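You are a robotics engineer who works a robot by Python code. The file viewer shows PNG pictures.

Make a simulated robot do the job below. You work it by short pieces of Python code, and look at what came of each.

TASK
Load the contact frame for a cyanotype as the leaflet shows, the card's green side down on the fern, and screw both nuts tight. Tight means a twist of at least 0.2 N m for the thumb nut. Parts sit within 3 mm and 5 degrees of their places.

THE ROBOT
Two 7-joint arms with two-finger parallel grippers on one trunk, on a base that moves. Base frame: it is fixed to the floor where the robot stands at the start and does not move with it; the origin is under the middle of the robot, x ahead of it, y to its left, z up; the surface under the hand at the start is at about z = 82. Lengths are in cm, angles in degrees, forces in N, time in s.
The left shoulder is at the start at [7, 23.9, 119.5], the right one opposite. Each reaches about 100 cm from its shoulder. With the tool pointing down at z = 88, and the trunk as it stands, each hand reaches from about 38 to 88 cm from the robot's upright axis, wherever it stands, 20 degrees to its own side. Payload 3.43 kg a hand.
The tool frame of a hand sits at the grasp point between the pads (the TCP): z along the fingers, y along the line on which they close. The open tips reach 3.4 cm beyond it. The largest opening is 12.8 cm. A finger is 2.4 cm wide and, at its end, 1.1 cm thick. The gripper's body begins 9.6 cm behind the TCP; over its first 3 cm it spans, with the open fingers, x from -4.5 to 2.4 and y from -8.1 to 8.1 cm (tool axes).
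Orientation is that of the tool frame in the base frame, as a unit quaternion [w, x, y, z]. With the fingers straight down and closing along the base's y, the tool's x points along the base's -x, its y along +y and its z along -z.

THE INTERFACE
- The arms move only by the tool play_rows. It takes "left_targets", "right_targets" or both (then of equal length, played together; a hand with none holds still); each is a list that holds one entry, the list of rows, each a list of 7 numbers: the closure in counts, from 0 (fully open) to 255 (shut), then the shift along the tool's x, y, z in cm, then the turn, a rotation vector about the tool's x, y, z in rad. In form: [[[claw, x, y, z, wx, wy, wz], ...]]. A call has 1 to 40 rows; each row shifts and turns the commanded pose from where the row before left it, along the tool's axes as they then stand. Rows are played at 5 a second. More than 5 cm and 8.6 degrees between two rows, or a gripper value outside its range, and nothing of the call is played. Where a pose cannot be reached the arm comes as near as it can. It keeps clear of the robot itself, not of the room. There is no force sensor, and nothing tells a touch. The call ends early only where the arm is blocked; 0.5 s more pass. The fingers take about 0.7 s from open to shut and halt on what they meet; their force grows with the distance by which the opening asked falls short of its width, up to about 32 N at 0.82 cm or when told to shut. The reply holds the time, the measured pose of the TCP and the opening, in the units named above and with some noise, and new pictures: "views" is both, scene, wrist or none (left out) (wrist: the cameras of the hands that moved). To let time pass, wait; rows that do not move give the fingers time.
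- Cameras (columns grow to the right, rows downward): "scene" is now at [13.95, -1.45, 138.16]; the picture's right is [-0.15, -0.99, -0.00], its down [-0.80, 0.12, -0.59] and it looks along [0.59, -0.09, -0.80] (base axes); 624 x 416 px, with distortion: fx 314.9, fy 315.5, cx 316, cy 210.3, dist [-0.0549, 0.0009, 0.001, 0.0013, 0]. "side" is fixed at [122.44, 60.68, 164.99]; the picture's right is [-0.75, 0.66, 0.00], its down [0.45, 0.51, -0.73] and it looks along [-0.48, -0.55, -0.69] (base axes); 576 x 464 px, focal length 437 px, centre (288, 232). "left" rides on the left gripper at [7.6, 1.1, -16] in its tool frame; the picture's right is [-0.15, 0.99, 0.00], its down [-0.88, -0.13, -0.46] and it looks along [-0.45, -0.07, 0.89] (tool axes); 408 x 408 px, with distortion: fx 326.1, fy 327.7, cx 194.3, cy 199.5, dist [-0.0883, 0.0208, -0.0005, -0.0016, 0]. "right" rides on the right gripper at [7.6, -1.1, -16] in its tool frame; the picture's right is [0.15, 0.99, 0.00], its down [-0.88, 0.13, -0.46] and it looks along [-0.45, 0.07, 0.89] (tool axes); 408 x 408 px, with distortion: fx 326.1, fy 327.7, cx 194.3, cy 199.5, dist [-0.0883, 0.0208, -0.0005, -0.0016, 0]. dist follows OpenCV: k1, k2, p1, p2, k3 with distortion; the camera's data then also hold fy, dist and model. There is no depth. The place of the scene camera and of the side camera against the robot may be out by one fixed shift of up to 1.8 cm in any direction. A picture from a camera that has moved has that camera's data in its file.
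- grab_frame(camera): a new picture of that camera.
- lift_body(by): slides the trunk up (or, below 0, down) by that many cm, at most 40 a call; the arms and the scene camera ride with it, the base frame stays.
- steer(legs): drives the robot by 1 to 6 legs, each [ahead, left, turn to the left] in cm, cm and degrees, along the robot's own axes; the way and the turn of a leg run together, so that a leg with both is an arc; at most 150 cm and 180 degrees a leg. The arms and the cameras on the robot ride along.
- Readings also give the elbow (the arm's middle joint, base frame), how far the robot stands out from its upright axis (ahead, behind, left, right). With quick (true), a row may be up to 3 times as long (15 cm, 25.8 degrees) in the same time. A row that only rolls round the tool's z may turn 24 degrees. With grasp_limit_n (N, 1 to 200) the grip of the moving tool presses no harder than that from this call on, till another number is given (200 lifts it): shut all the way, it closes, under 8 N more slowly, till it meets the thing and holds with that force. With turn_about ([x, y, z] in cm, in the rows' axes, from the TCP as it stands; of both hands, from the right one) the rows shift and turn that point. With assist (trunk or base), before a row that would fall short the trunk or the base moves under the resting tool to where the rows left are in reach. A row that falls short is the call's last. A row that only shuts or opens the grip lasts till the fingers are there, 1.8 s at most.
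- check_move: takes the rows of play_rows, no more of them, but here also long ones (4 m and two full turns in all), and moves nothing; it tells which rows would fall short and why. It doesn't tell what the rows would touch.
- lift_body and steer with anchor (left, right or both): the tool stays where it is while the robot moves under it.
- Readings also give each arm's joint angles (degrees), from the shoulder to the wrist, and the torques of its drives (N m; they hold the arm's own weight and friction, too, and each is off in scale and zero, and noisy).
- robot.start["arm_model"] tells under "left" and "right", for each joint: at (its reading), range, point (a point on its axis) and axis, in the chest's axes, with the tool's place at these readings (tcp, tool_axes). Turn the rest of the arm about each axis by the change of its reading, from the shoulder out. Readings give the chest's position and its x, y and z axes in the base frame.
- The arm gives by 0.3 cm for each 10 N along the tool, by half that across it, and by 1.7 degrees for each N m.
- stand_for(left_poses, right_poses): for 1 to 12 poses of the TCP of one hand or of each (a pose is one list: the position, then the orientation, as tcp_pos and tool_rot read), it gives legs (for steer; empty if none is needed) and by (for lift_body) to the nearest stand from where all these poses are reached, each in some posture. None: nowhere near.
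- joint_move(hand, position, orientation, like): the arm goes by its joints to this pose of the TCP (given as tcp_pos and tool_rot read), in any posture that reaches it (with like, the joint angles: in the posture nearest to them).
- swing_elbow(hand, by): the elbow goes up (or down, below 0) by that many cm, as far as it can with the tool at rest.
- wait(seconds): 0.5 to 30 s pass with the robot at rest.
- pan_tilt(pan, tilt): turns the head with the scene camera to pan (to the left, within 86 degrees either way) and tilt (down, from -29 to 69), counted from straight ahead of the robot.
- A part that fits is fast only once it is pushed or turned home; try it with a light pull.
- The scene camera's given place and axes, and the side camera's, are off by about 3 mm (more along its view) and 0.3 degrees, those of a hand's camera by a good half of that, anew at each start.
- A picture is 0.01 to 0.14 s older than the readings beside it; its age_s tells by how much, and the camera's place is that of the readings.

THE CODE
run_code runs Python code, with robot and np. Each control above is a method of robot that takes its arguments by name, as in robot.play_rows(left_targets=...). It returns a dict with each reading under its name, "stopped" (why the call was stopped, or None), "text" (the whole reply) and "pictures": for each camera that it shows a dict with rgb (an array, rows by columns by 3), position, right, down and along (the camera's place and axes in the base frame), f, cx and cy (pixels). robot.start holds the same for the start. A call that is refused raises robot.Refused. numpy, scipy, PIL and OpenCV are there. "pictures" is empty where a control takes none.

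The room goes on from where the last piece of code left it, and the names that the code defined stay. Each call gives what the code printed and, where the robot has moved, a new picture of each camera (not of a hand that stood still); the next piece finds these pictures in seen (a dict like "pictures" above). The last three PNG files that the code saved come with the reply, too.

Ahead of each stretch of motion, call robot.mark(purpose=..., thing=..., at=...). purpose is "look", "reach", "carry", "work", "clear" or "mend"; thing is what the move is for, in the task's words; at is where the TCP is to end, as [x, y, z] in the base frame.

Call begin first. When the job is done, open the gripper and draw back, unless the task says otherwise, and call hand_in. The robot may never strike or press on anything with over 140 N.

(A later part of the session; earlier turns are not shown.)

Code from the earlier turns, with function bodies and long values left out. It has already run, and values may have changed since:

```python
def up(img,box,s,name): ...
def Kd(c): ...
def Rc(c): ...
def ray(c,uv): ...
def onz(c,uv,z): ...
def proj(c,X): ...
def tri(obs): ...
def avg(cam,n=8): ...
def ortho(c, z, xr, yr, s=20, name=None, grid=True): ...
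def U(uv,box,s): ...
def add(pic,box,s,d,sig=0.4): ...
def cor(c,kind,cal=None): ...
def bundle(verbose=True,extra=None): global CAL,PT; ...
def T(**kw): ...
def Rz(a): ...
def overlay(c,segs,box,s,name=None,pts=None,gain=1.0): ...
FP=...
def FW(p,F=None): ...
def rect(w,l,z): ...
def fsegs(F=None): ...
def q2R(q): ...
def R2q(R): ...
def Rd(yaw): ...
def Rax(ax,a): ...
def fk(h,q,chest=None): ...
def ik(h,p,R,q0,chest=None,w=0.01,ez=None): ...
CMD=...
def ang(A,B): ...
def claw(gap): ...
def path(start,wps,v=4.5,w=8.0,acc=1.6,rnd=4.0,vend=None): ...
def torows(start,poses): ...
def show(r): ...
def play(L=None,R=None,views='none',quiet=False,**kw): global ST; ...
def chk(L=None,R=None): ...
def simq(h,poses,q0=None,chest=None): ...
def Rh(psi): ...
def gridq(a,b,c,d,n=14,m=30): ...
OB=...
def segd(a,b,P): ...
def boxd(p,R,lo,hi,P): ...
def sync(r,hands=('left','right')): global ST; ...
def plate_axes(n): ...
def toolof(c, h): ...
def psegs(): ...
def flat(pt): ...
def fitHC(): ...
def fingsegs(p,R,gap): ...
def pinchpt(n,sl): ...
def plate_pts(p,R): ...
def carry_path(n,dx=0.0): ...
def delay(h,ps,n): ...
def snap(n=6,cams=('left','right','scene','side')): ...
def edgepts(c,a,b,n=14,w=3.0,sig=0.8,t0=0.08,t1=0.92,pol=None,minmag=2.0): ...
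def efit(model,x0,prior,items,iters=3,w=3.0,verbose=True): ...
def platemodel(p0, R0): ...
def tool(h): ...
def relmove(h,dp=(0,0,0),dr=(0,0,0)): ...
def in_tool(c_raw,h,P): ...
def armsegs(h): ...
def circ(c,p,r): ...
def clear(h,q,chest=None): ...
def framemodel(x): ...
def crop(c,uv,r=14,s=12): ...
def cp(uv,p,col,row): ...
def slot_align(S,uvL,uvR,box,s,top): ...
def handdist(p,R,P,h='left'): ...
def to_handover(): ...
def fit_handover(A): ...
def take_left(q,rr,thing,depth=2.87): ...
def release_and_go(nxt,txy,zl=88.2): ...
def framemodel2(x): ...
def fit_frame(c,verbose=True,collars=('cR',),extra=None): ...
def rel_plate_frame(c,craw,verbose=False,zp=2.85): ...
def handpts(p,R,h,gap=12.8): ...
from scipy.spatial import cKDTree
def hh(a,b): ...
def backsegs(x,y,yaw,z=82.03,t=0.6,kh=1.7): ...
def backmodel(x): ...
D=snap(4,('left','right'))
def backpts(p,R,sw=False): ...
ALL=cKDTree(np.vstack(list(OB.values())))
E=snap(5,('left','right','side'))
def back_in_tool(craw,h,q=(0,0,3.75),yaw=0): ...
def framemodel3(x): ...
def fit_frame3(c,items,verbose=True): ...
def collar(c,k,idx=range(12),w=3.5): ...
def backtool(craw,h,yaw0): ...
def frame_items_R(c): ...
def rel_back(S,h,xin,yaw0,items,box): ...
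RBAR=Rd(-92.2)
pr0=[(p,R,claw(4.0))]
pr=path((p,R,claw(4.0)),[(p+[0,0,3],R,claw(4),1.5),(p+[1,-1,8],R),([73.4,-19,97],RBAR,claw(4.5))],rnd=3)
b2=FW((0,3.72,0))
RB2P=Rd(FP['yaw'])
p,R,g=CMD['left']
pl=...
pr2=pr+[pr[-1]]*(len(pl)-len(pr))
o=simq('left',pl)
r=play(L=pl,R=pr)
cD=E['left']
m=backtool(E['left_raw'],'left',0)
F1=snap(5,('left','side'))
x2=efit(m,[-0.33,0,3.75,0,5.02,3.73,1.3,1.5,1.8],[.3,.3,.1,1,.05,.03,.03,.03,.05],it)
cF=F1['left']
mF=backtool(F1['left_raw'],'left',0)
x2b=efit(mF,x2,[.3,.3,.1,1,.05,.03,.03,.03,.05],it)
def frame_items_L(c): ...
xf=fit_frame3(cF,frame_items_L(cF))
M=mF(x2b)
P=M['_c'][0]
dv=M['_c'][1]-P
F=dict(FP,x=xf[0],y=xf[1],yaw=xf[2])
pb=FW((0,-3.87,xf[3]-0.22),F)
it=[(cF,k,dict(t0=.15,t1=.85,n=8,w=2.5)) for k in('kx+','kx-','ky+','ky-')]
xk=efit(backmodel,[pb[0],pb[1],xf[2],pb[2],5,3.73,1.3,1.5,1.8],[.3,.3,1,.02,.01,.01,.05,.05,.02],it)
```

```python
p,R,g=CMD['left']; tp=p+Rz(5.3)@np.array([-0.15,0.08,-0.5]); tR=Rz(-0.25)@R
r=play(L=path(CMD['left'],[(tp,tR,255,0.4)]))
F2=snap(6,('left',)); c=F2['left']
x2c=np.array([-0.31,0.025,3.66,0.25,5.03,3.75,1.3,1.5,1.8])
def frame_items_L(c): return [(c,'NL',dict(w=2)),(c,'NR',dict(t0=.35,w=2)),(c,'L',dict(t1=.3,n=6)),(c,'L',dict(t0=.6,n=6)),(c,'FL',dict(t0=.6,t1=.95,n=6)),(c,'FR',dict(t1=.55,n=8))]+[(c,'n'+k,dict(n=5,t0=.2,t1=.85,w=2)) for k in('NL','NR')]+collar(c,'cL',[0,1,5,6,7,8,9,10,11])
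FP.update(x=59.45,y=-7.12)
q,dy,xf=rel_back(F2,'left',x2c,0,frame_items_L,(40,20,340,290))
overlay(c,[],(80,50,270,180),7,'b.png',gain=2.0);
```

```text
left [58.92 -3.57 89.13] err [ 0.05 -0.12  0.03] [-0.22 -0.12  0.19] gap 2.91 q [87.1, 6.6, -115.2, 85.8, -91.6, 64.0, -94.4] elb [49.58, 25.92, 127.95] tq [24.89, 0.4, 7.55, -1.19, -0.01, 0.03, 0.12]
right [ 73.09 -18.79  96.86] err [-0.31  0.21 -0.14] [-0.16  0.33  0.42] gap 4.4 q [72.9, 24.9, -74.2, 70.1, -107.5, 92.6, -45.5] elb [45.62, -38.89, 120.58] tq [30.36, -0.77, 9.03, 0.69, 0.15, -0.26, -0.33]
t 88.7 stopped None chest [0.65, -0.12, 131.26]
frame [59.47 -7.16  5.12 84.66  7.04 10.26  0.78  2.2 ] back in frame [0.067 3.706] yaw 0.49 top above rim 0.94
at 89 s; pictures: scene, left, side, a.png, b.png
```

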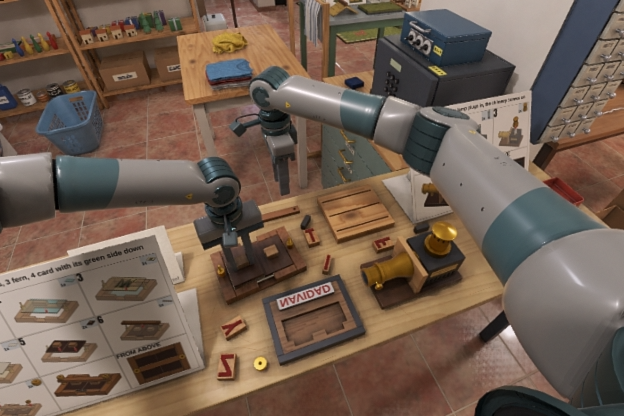

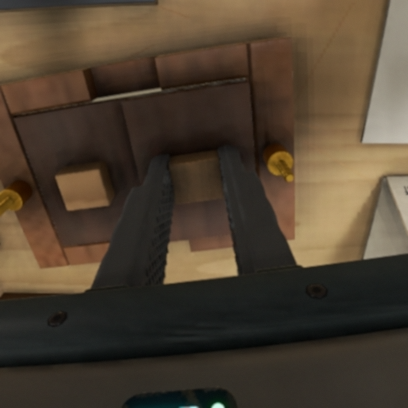

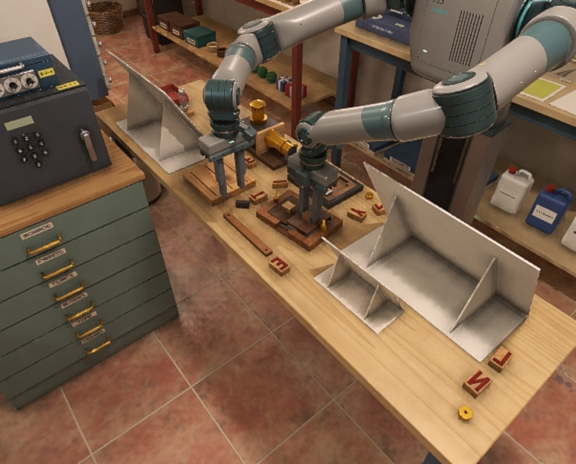

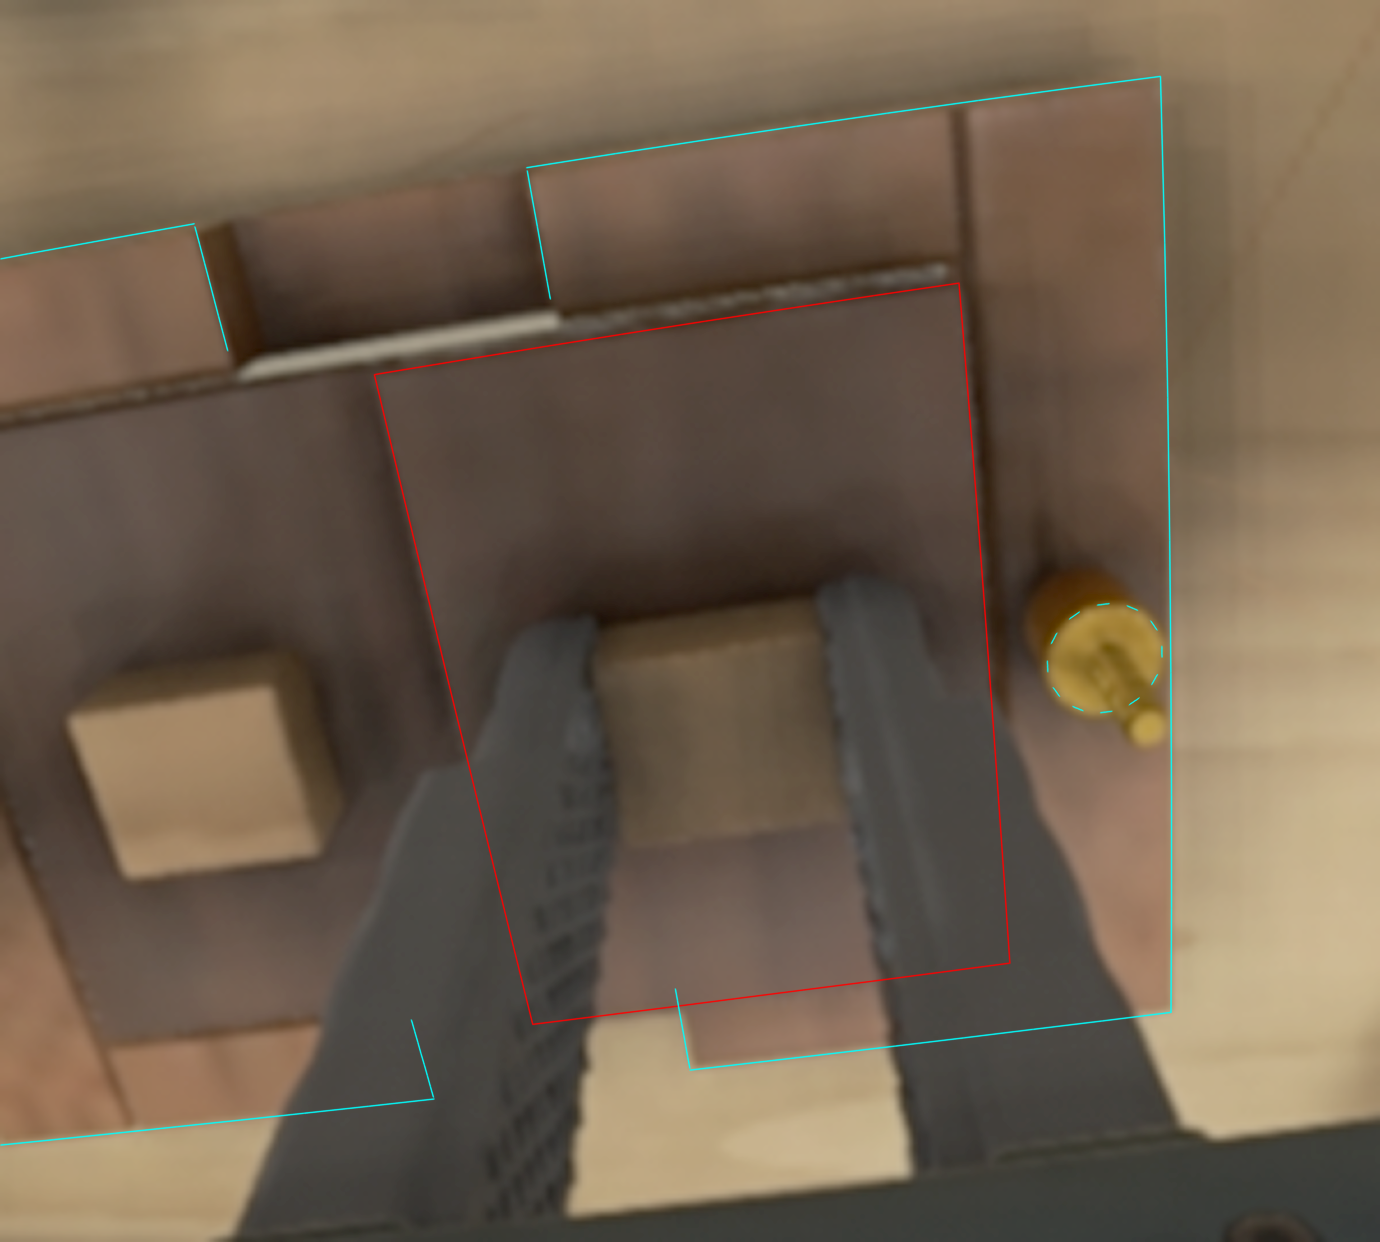

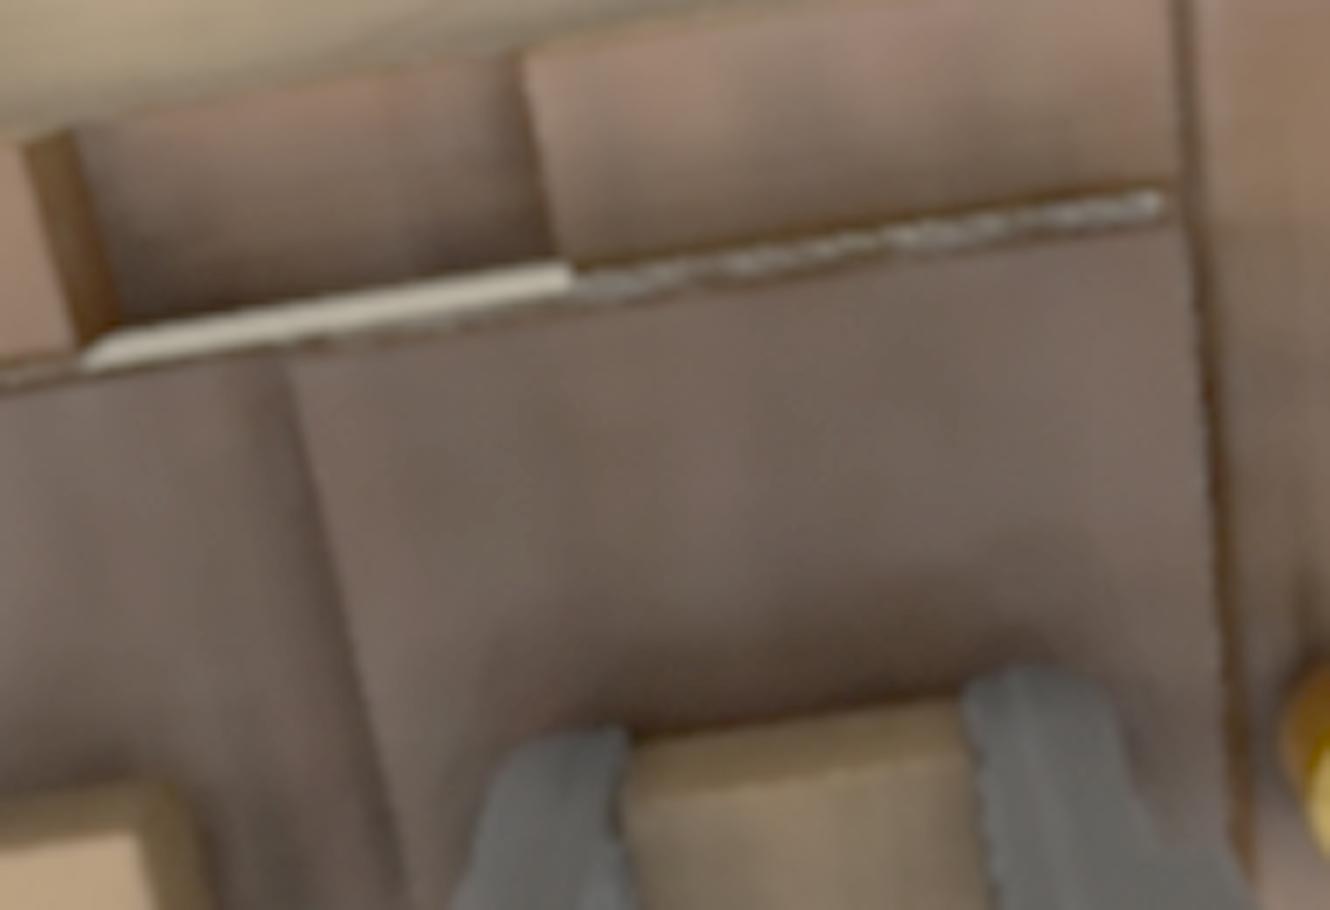

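```python
p,R,g=CMD['left']; tR=Rz(-0.15)@R
a=p+Rz(5.3)@np.array([-0.02,0.03,-1.2])
r=play(L=path(CMD['left'],[(a,tR,255,0.3)]))
F3=snap(5,('left','side')); c=F3['left']
q,dy,xf=rel_back(F3,'left',x2c,0,frame_items_L,(40,20,340,290))
overlay(c,[],(0,20,340,290),4,'b.png',gain=2.0);
```

```text
left [58.82 -3.29 88.  ] err [-0.03  0.13  0.1 ] [-0.46  0.09  0.11] gap 2.91 q [86.0, 6.6, -115.6, 85.0, -92.2, 63.4, -95.2] elb [49.42, 26.02, 126.94] tq [24.73, 0.69, 6.99, -1.91, -0.07, 0.59, -0.06]
right [ 73.09 -18.83  96.86] err [-0.31  0.17 -0.14] [-0.16  0.33  0.26] gap 4.4 q [73.0, 24.9, -74.2, 70.1, -107.5, 92.6, -45.5] elb [45.62, -38.89, 120.58] tq [30.34, -0.78, 9.18, 0.66, 0.15, -0.26, -0.33]
t 90.1 stopped None chest [0.65, -0.16, 131.26]
frame [59.42 -7.08  4.66 84.93  7.06 10.24  0.77  2.19] back in frame [0.144 3.885] yaw 0.6 top above rim -0.4
at 90 s; pictures: scene, left, side, a.png, b.png
```

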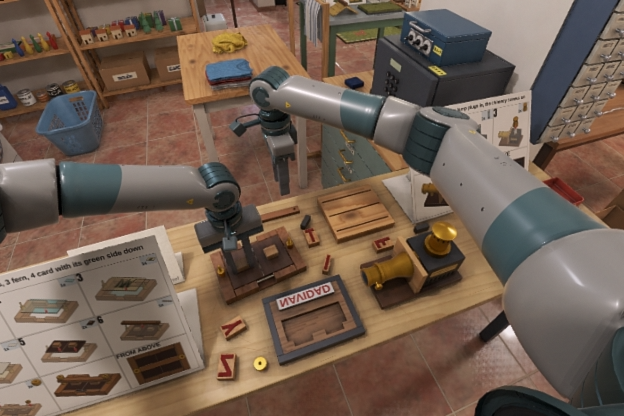

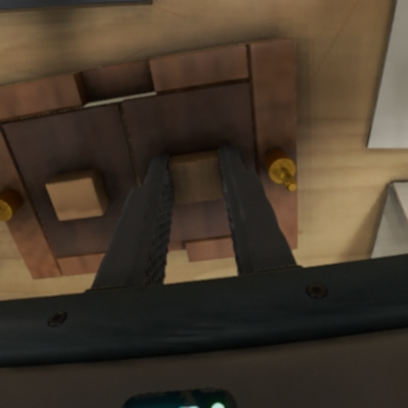

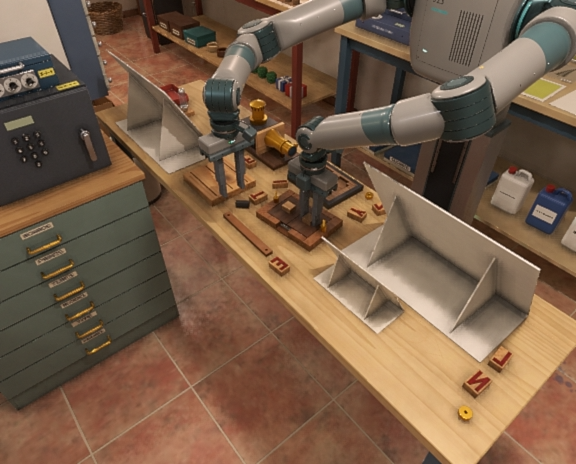

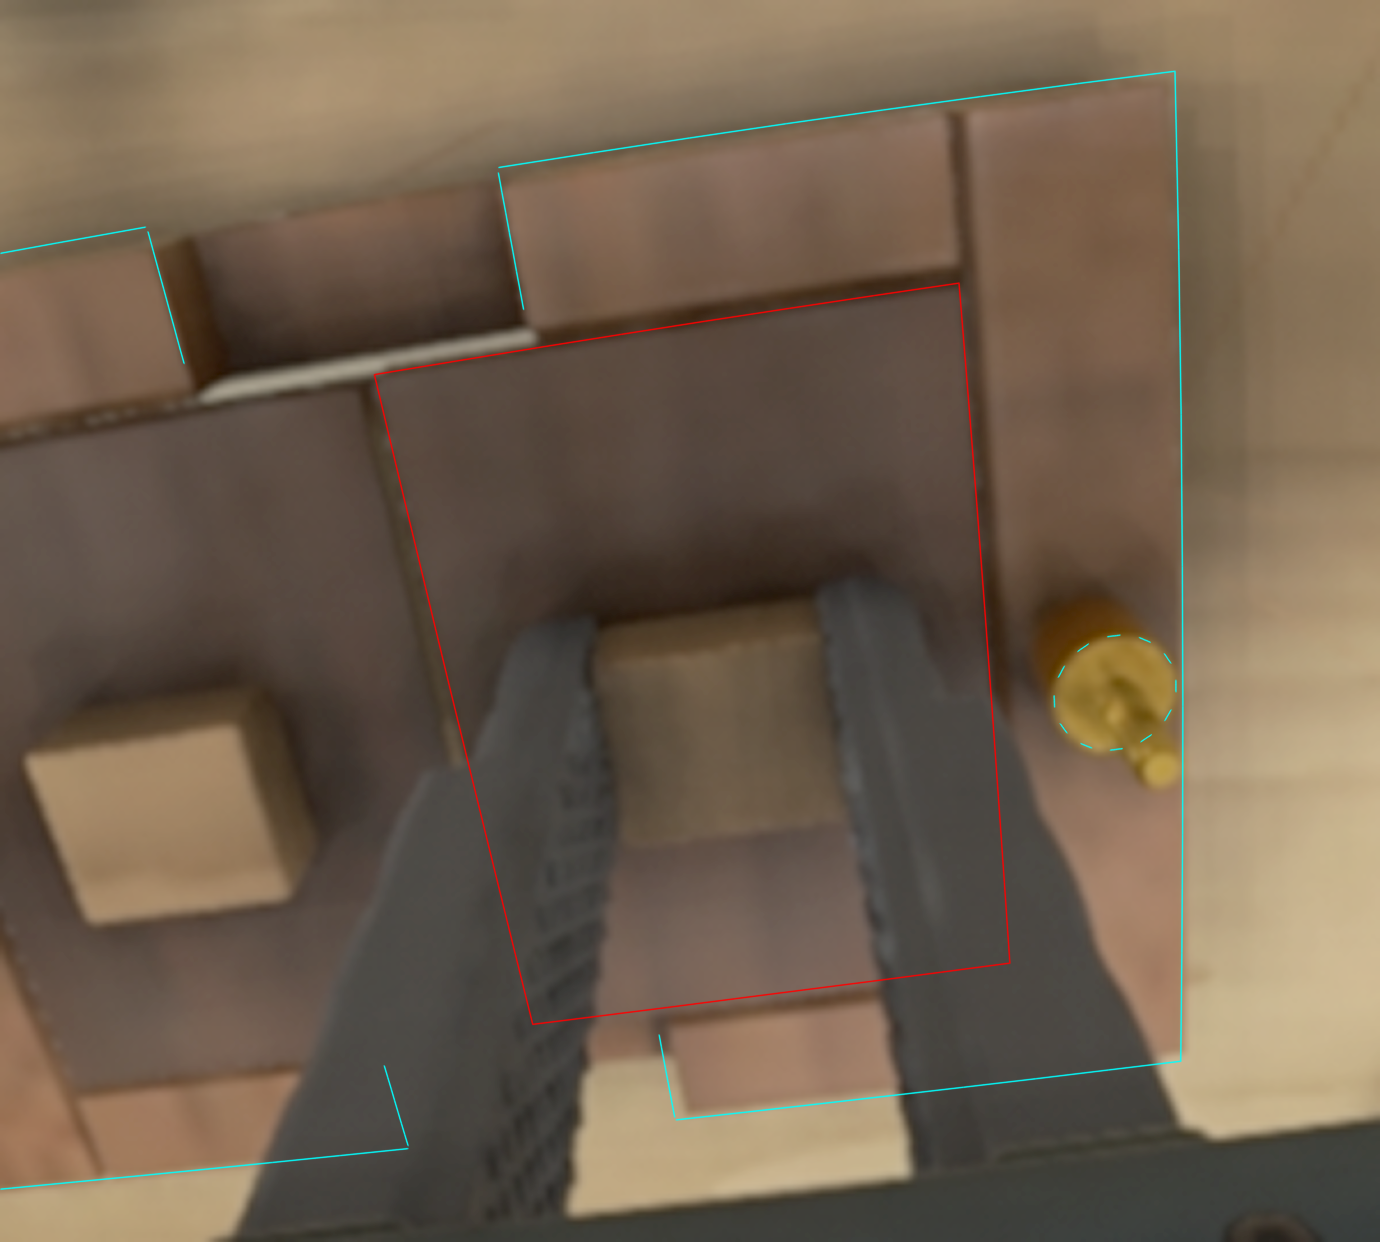

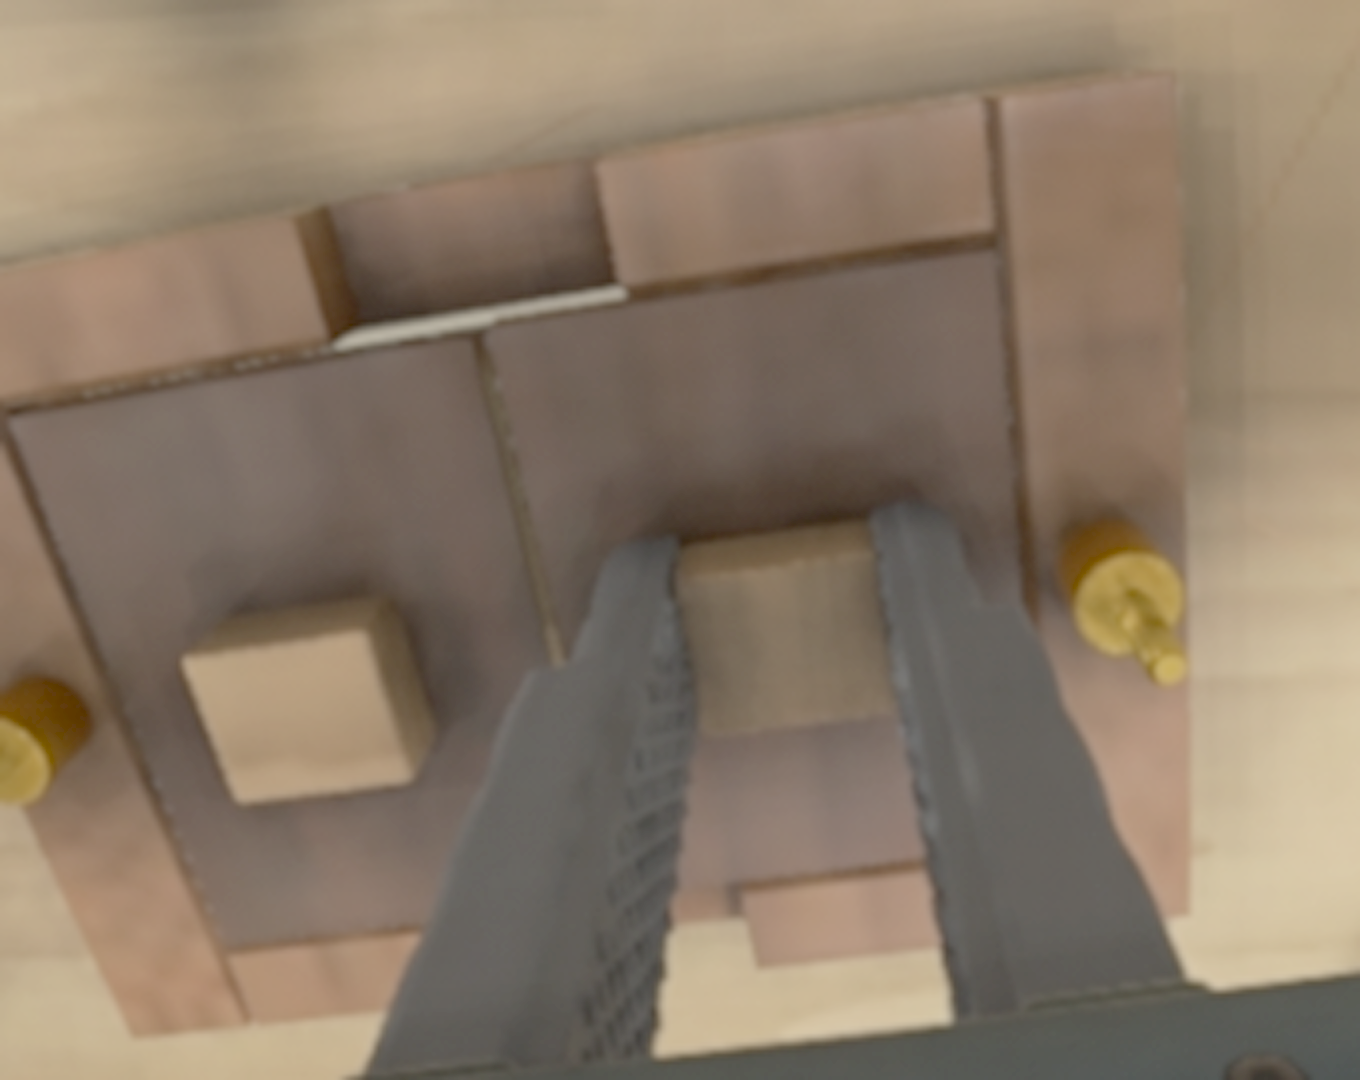

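```python
FP.update(x=59.40,y=-7.17,yaw=5.27)
Sx=snap(4,('scene','side','right'))
def boxsegs(p,R,lo,hi,col):
    import itertools
    V=[np.array(v) for v in itertools.product(*zip(lo,hi))]
    return [(p+R@a,p+R@b,col) for i,a in enumerate(V) for b in V[i+1:] if (a!=b).sum()==1]
sg=[]
for h in('left','right'):
    p,R=tool(h); sy=1.1 if h=='left' else -1.1
    sg+=boxsegs(p,R,(-2.4,-7,-16),(2.4,7,-12.6),(0,255,255))+boxsegs(p,R,(-2.4,-8.1,-12.6),(2.4,8.1,-9.6),(255,255,0))+boxsegs(p,R,(6,sy-1.5,-18.5),(10,sy+1.5,-15.5),(255,0,255))
overlay(Sx['side'],sg,(185,85,355,235),8,'a.png',gain=1.3)
overlay(Sx['scene'],sg,(170,90,320,280),7,'b.png',gain=1.3);
```

```text
at 90 s; pictures: a.png, b.png
```

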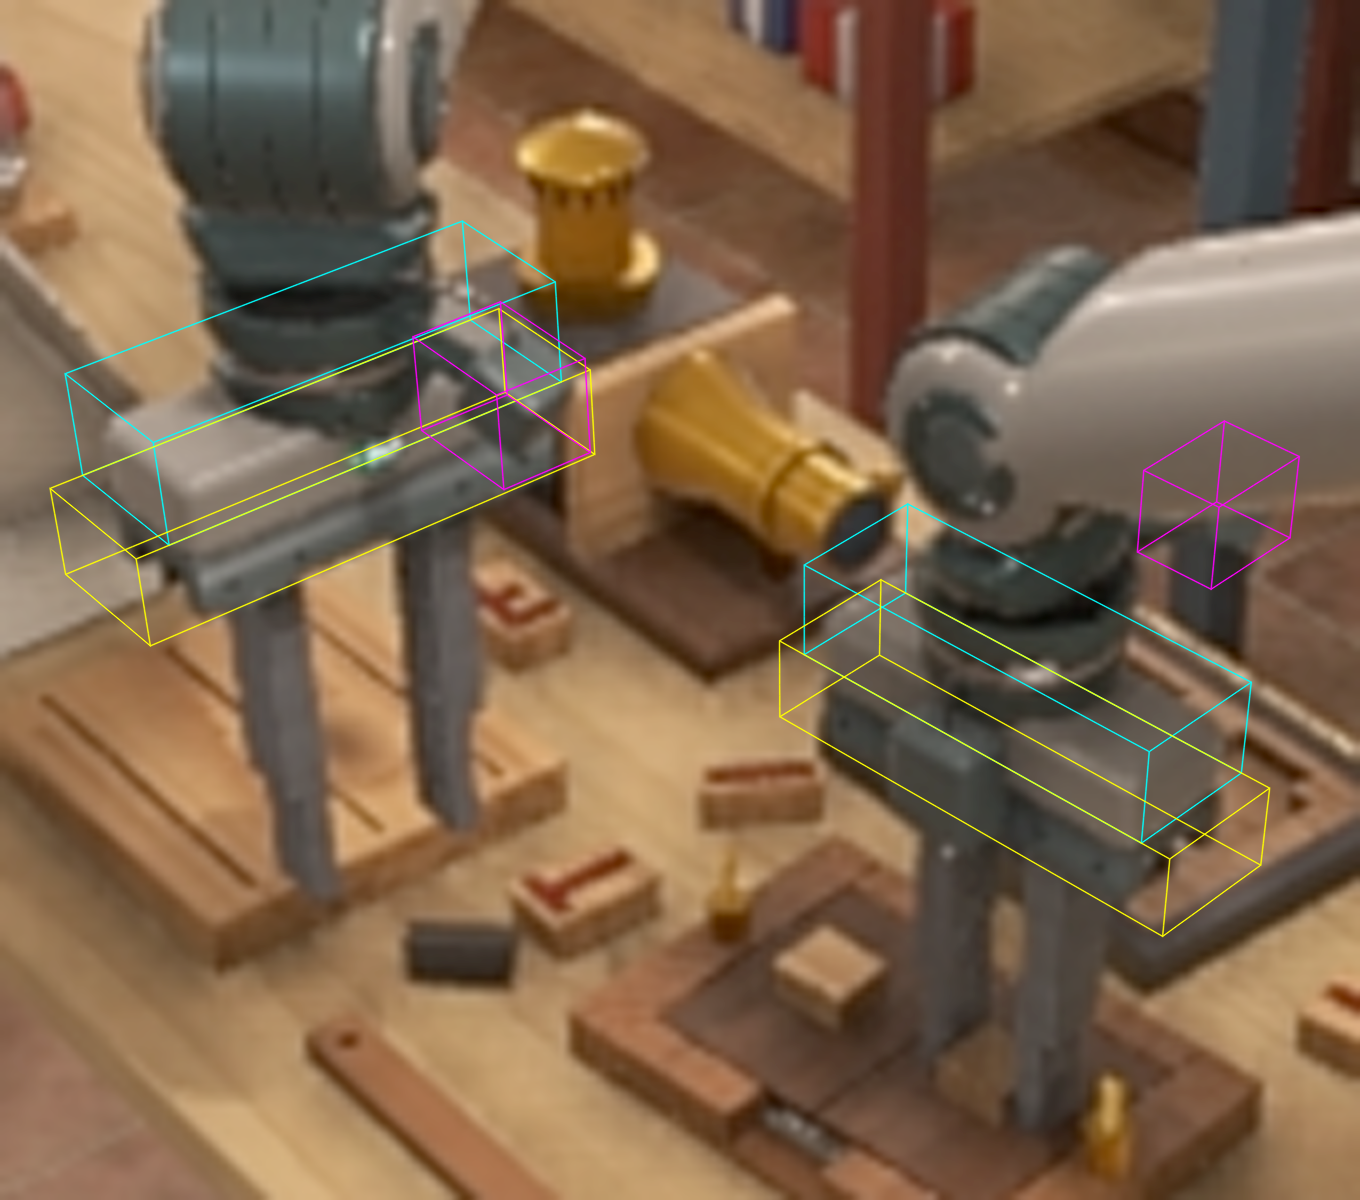

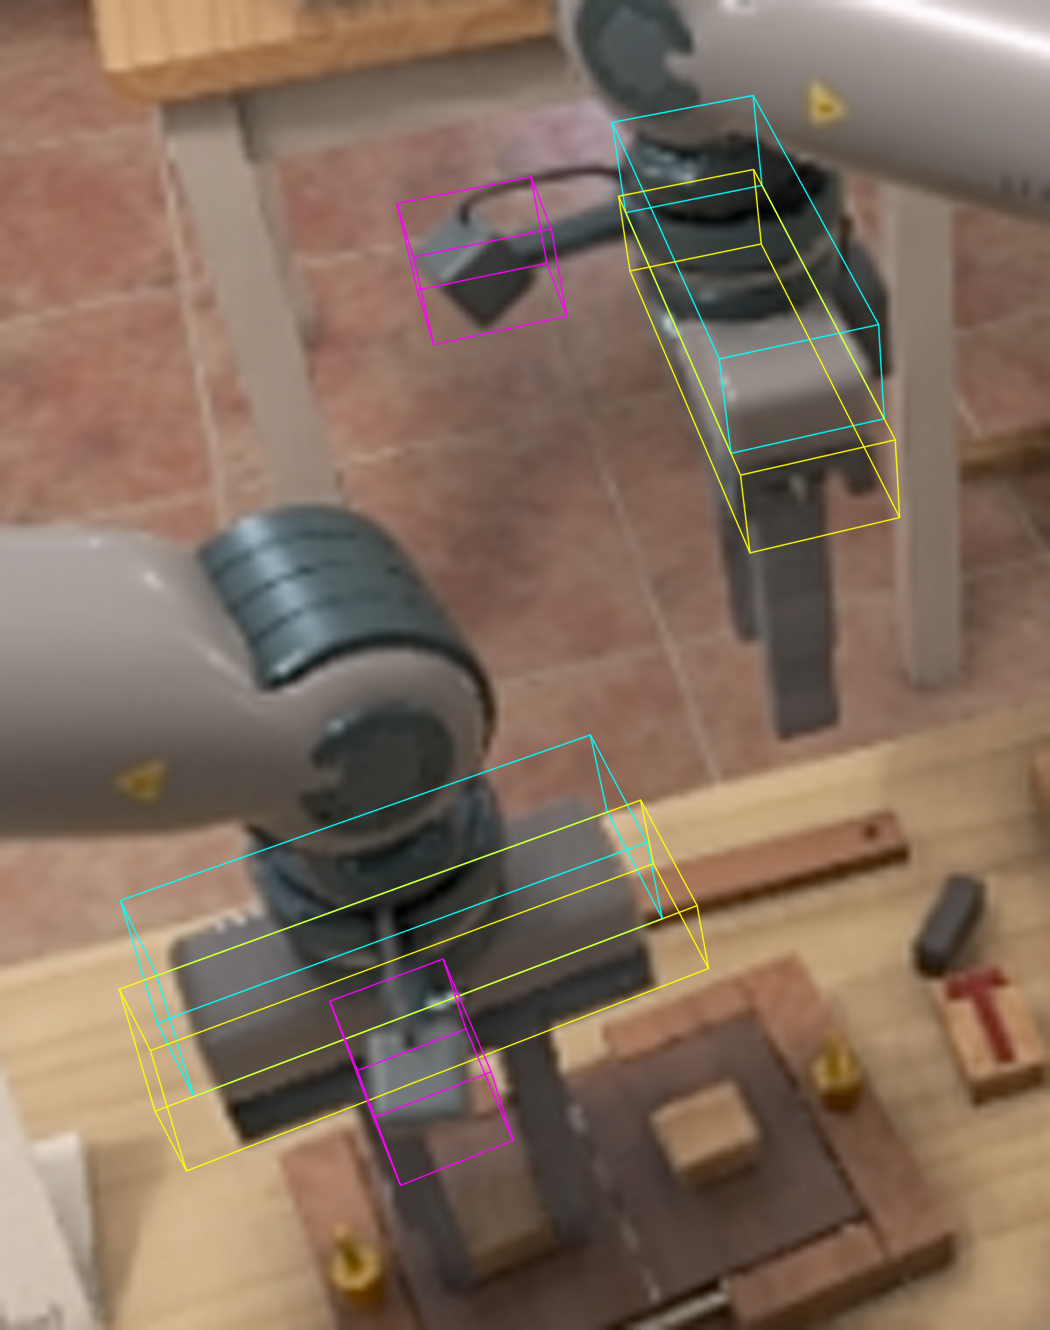

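```python
OB['leaflet']=gridq((39.6,9.4,82),(41.3,51.2,82),(56.4,51.2,108.5),(54.6,8.8,108.5),40,60)
ALL=cKDTree(np.vstack(list(OB.values())))
def clear(h,q,chest=None,gap=5):
    p,R,J=fk(h,q,chest); best=(99,)
    sy=1.1 if h=='left' else -1.1
    for k,P in OB.items():
        for nm,d in (('upper',segd(J[1],J[3],P)-6.5),('fore',segd(J[3],J[5],P)-4.4),('wrist',segd(J[5],p-R[:,2]*15,P)-4.3),('body',boxd(p,R,(-2.4,-6.7,-14.5),(2.4,6.7,-9.6),P)),('motor',boxd(p,R,(-4.6,-2,-19),(-2,2,-9.6),P)),('cam',boxd(p,R,(2,sy-1.6,-19),(10.1,sy+1.6,-15),P)),('fing',boxd(p,R,(-1.3,-gap/2-1.8,-9.6),(1.3,gap/2+1.8,3.4),P))):
            if d<best[0]: best=(round(float(d),1),k,nm)
    return best
def handpts(p,R,h,gap=12.8):
    sy=1.1 if h=='left' else -1.1
    def box(lo,hi,n=(3,5,4)):
        return [(x,y,z) for x in np.linspace(lo[0],hi[0],n[0]) for y in np.linspace(lo[1],hi[1],n[1]) for z in np.linspace(lo[2],hi[2],n[2])]
    P=box((-2.4,-6.7,-14.5),(2.4,6.7,-9.6),(4,11,4))+box((-4.6,-2,-19),(-2,2,-9.6),(2,3,6))+box((3,sy-1.5,-19),(10,sy+1.5,-15.3),(6,3,3))
    P+=[(4.2*np.cos(a),4.2*np.sin(a),z) for a in np.linspace(0,6.28,16) for z in np.linspace(-28,-15,8)]
    for s in(1,-1): P+=box((-1.2,s*gap/2,-9.6),(1.2,s*(gap/2+1.7),3.4),(3,2,10))
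    return p+np.array(P)@R.T
p,R,g=CMD['left']; YN=165
N2=np.array([73.12,54.68,85.6])
pl=path((p,R,claw(4.3)),[(p+[0,0,3],R,claw(4.3),1.5),([60.5,-3,101],R),([71,14,104],Rd(70)),([73,48,102],Rd(150)),([N2[0],N2[1],96],Rd(YN)),([N2[0],N2[1],90],Rd(YN))],rnd=5)
pl_full=pl+[(N2+[0,0,2],Rd(YN),0),(N2,Rd(YN),0)]
o=simq('left',pl_full)
for x,ps in list(zip(o,pl_full))[::3]+[(o[-1],pl_full[-1])]: print(ps[0].round(0),x[0].round(0),x[1].round(2),x[2][3].round(0),clear('left',x[0]))
rc=chk(L=pl_full)
```

```text
[59. -3. 89.] [  86.    6. -115.   84.  -91.   64.  -96.] 0.0 [ 50.  26. 127.] (4.9, 'leaflet', 'fore')
[60. -3. 96.] [  92.    8. -112.   87.  -87.   68.  -97.] 0.0 [ 50.  27. 132.] (5.9, 'leaflet', 'body')
[ 63.   1. 102.] [  97.   12. -110.   86.  -82.   72.  -89.] 0.0 [ 49.  30. 135.] (5.3, 'leaflet', 'body')
[ 67.   7. 103.] [  98.   18. -111.   83.  -80.   72.  -75.] 0.0 [ 49.  34. 136.] (5.0, 'small', 'fing')
[ 70.  13. 104.] [  99.   22. -113.   77.  -77.   73.  -61.] 0.0 [ 48.  37. 136.] (4.9, 'small', 'fing')
[ 72.  23. 103.] [ 100.   30. -115.   76.  -76.   73.  -46.] 0.0 [ 46.  42. 136.] (4.6, 'small', 'fing')
[ 72.  33. 103.] [ 100.   37. -118.   72.  -75.   72.  -34.] 0.0 [ 43.  47. 136.] (4.0, 'small', 'fing')
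[ 73.  43. 102.] [  99.   42. -119.   64.  -73.   73.  -23.] 0.0 [ 41.  50. 135.] (8.1, 'small', 'fing')
[73. 53. 97.] [  92.   42. -119.   46.  -69.   71.  -17.] 0.01 [ 41.  51. 131.] (11.8, 'leaflet', 'motor')
[73. 55. 90.] [  83.   38. -117.   35.  -66.   67.  -21.] 0.0 [ 42.  48. 125.] (6.3, 'leaflet', 'fore')
[73. 55. 86.] [  77.   34. -115.   26.  -64.   66.  -26.] 0.01 [ 43.  46. 121.] (2.5, 'leaflet', 'fore')
every row is in reach
at 90 s; pictures: scene, side
```

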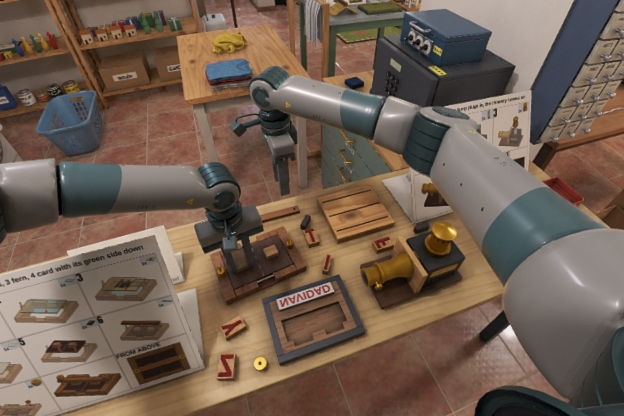

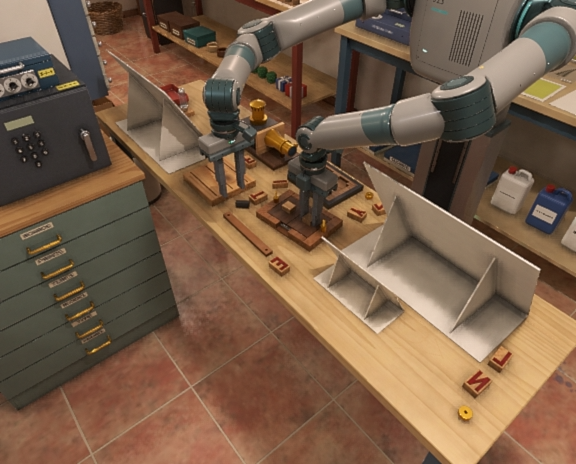

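```python
BAR=(PT['hL']+PT['hR'])/2
pr=delay('right',path(CMD['right'],[([BAR[0]+0.3,BAR[1]-0.15,93],RBAR,claw(4.5)),([BAR[0]+0.3,BAR[1]-0.15,90.5],RBAR)],v=3),10)
pr2=pr+[pr[-1]]*(len(pl)-len(pr))
hd=[hh(a,b) for a,b in zip(pl,pr2)]; print(hd)
if min(hd)>3:
    robot.mark(purpose="clear", thing="second back", at=[60.5,-3,101])
    r=play(L=[(p,R,claw(4.3))],quiet=True)
    robot.mark(purpose="reach", thing="bar and far nut", at=[float(BAR[0]),float(BAR[1]),85.6])
    r=play(L=pl,R=pr)
    print(clear('right',r['right_joint angles']),clear('left',r['left_joint angles']))
    H1=snap(5)
    up(H1['right']['rgb'],(120,0,300,290),4.5,'a.png')
    up(H1['left']['rgb'],(130,80,260,210),8,'b.png')
    up(H1['scene']['rgb'],(200,215,320,310),10,'c.png')
```

```text
[8.7, 8.3, 8.1, 7.9, 7.6, 6.2, 5.7, 7.0, 8.0, 9.5, 11.1, 11.7, 11.1, 13.0, 15.7, 18.3, 21.0, 24.0, 27.3, 30.9, 34.7, 38.8, 42.7, 45.8, 49.1, 50.4, 50.5, 50.5]
left [72.86 54.66 89.92] err [-0.26 -0.02 -0.08] [-0.11  0.01 -0.17] gap 4.32 q [83.0, 40.2, -116.3, 39.4, -68.4, 66.4, -19.3] elb [41.29, 49.48, 126.15] tq [25.77, 2.59, 3.63, -4.5, -0.18, -0.15, 0.05]
right [ 73.51 -13.06  90.3 ] err [-0.33 -0.14 -0.2 ] [-0.4   0.25  0.42] gap 4.4 q [69.3, 17.1, -76.8, 61.6, -110.7, 86.6, -45.4] elb [46.57, -33.55, 117.44] tq [30.36, -1.2, 8.59, 1.24, 0.22, -0.33, -0.37]
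t 97.9 stopped None chest [0.76, 0.27, 131.68]
(15.4, 'lantern', 'upper') (6.4, 'leaflet', 'fore')
at 98 s; pictures: scene, right, left, side, a.png, b.png, c.png
```

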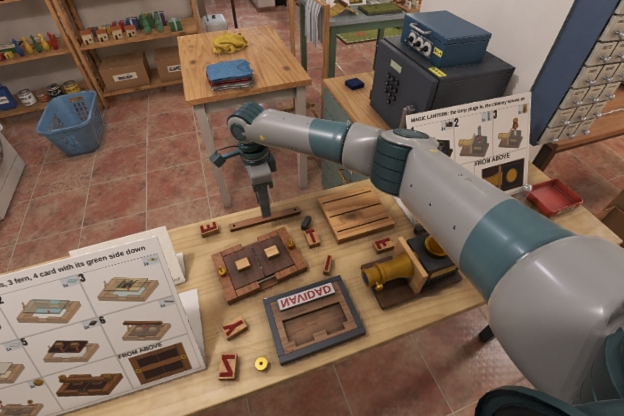

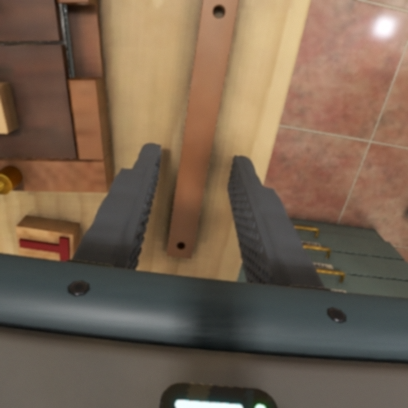

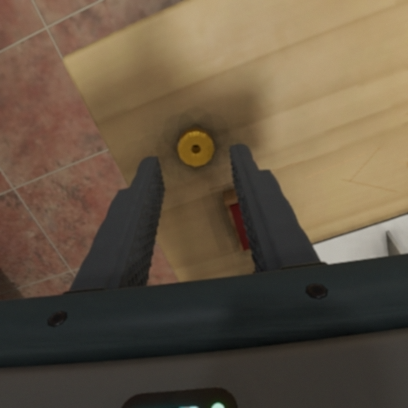

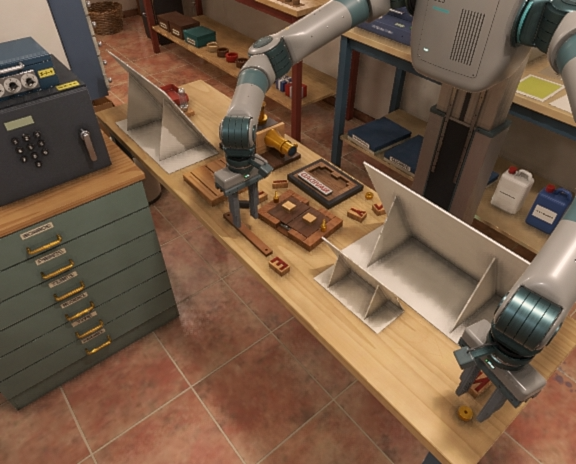

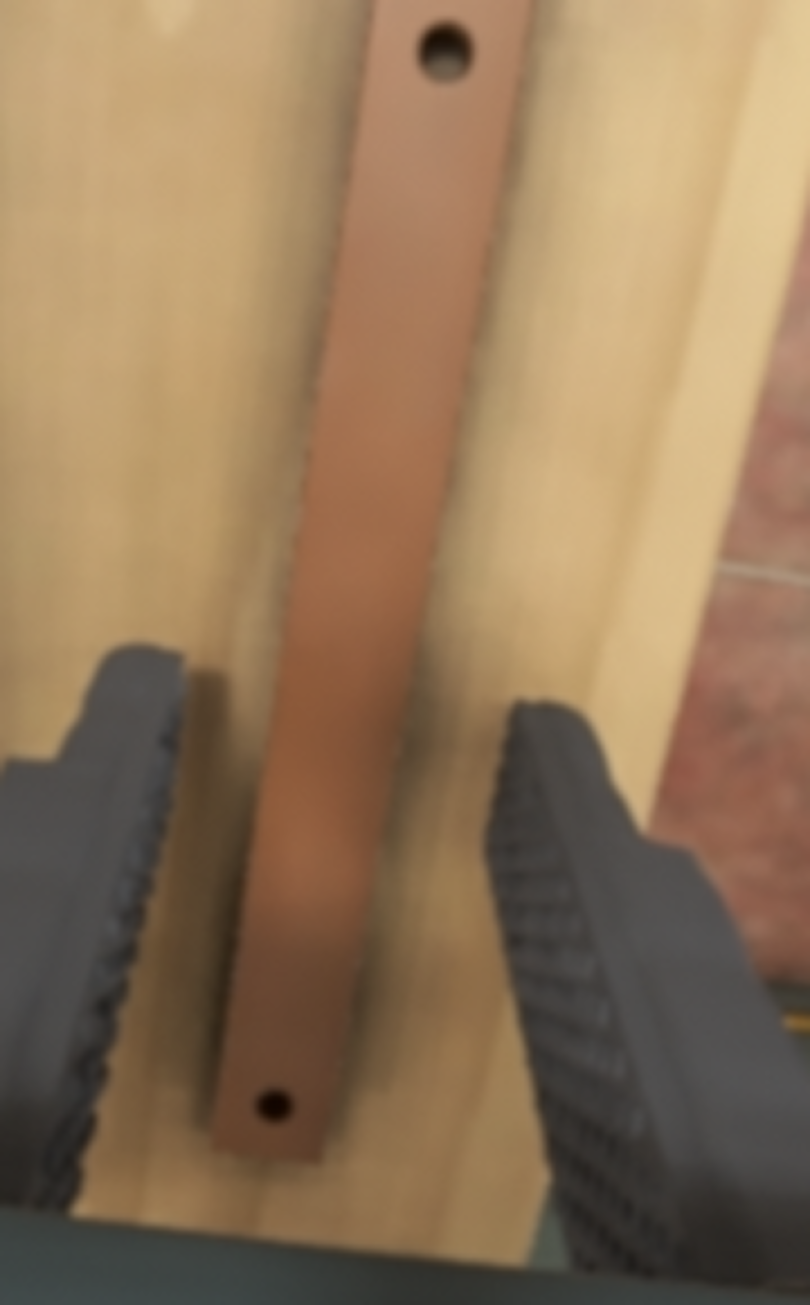

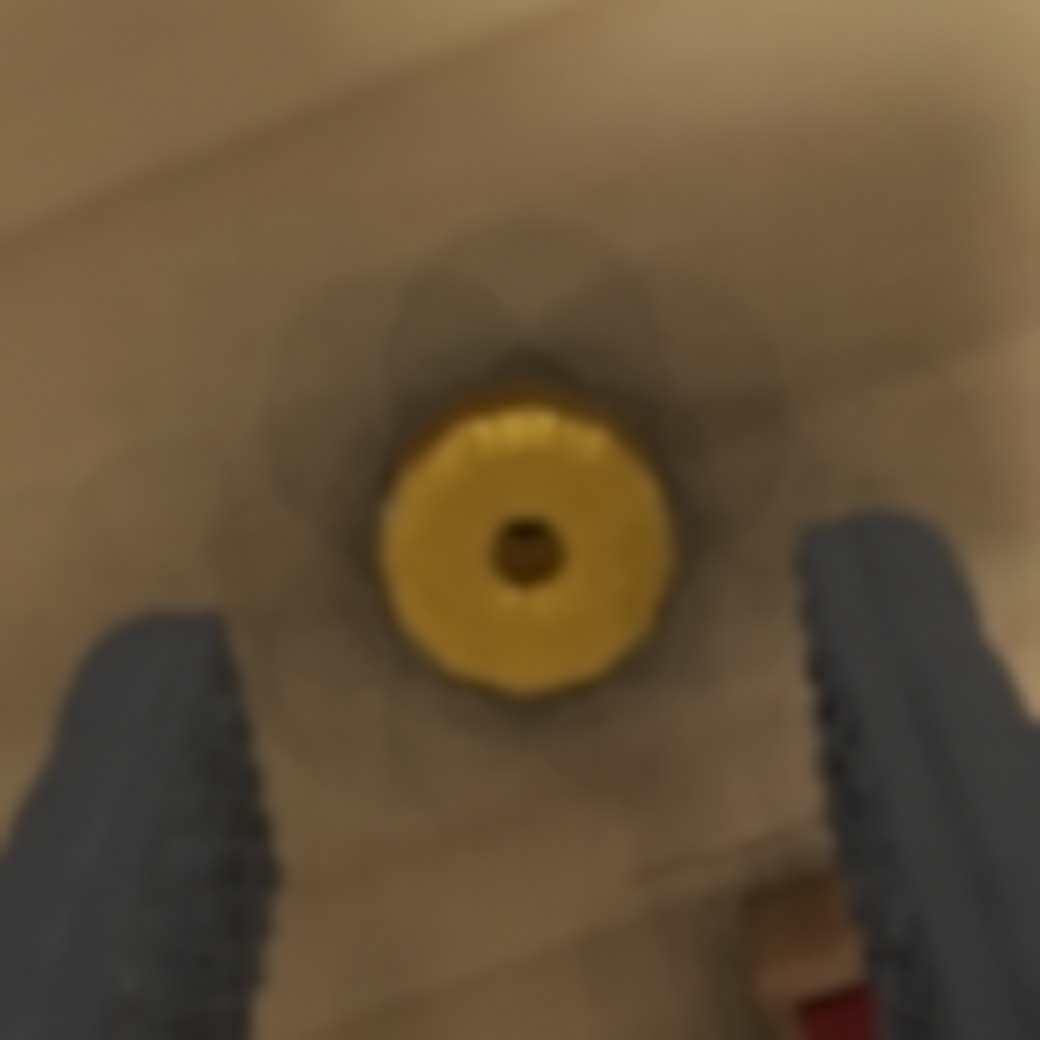

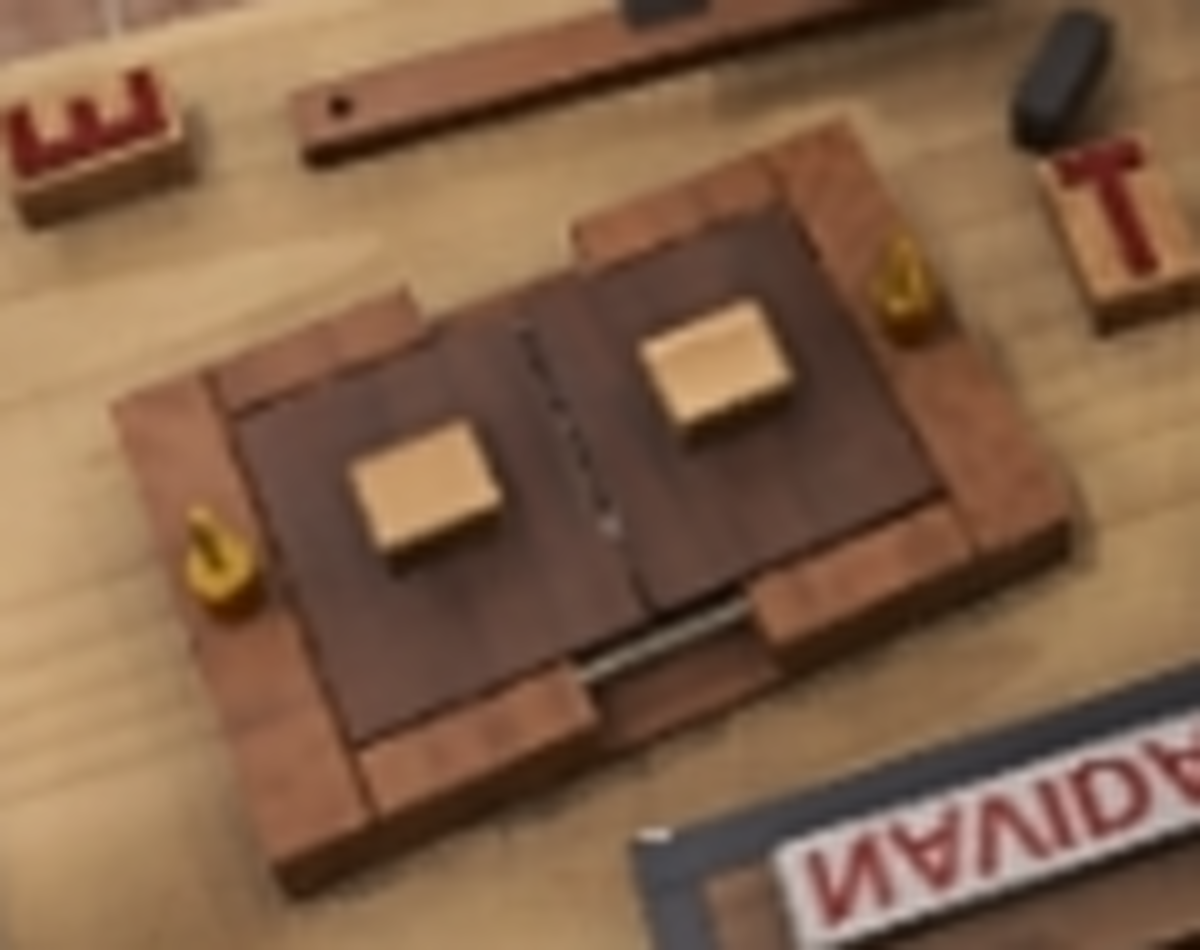

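```python
def blob(c,uv,r,dark=True):
    u,v=int(round(uv[0])),int(round(uv[1])); g=c['rgb'][v-r:v+r+1,u-r:u+r+1].astype(float).sum(2)
    yy,xx=np.mgrid[-r:r+1,-r:r+1]; bg=np.median(g[(np.hypot(xx,yy)>r-1.5)&(np.hypot(xx,yy)<=r)])
    lo=g[np.hypot(xx,yy)<=r].min(); w=np.clip((bg-g)/(0.5*(bg-lo))-0.25,0,1)*(np.hypot(xx,yy)<=r)
    return np.array([u+(w*xx).sum()/w.sum(),v+(w*yy).sum()/w.sum()]),np.sqrt(w.sum()/np.pi)
def ringmodel(z,r0):
    def m(x):
        d={}
        for i in range(16):
            a=np.radians(22.5*i); cc=np.array([x[0]+x[2]*np.cos(a),x[1]+x[2]*np.sin(a),z]); t=np.array([-np.sin(a),np.cos(a),0])*0.03
            d[str(i)]=(cc-t,cc+t)
        return d
    return m
def fit_ring(c,P,r0,w=2.5,idx=range(16),verbose=False,minmag=3):
    return efit(ringmodel(P[2],r0),[P[0],P[1],r0],[.3,.3,.1],[(c,str(i),dict(n=1,t0=.5,t1=.5,w=w,minmag=minmag)) for i in idx],verbose=verbose,iters=4)
c=H1['right']; pT,RT=toolof(H1['right_raw'],'right')
for z in(83.05,83.15,83.25):
    a=fit_ring(c,onz(c,U((446,53),(120,0),4.5),z),0.37); b=fit_ring(c,onz(c,U((274,1105),(120,0),4.5),z),0.37,w=2)
    qa,qb=(np.r_[a[:2],z]-pT)@RT,(np.r_[b[:2],z]-pT)@RT
    print(z,a.round(3),b.round(3),'spacing',np.linalg.norm(a[:2]-b[:2]).round(3),qa.round(3),qb.round(3))
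c=H1['left']; pT,RT=toolof(H1['left_raw'],'left')
P=onz(c,U((528,552),(130,80),8),83.22); a=fit_ring(c,P,0.31,w=2); b=fit_ring(c,P,1.3); print(a.round(3),b.round(3),((np.r_[a[:2],83.22]-pT)@RT).round(3),pT)
print(tri([(c,proj(c,np.r_[a[:2],83.22])[0]),(D['left'],U((409,482),(150,230),14))]))
```

```text
83.05 [73.775 -3.861  0.372] [ 73.08  -21.687   0.317] spacing 17.84 [9.092 0.159 7.138] [-8.747  0.025  7.24 ]
83.15 [73.769 -3.868  0.369] [ 73.077 -21.617   0.315] spacing 17.763 [9.085 0.153 7.038] [-8.678  0.019  7.139]
83.25 [73.764 -3.873  0.368] [ 73.075 -21.547   0.314] spacing 17.687 [9.079 0.147 6.938] [-8.608  0.014  7.039]
[73.127 54.456  0.308] [73.135 54.462  1.297] [0.175 0.048 6.657] [72.95069908 54.58879076 89.87620389]
(array([73.17736098, 54.43716394, 83.52630377]), [array([0. , 0.6]), array([-0.4, -0.3])])
at 98 s; pictures: none, as the robot has not moved
```

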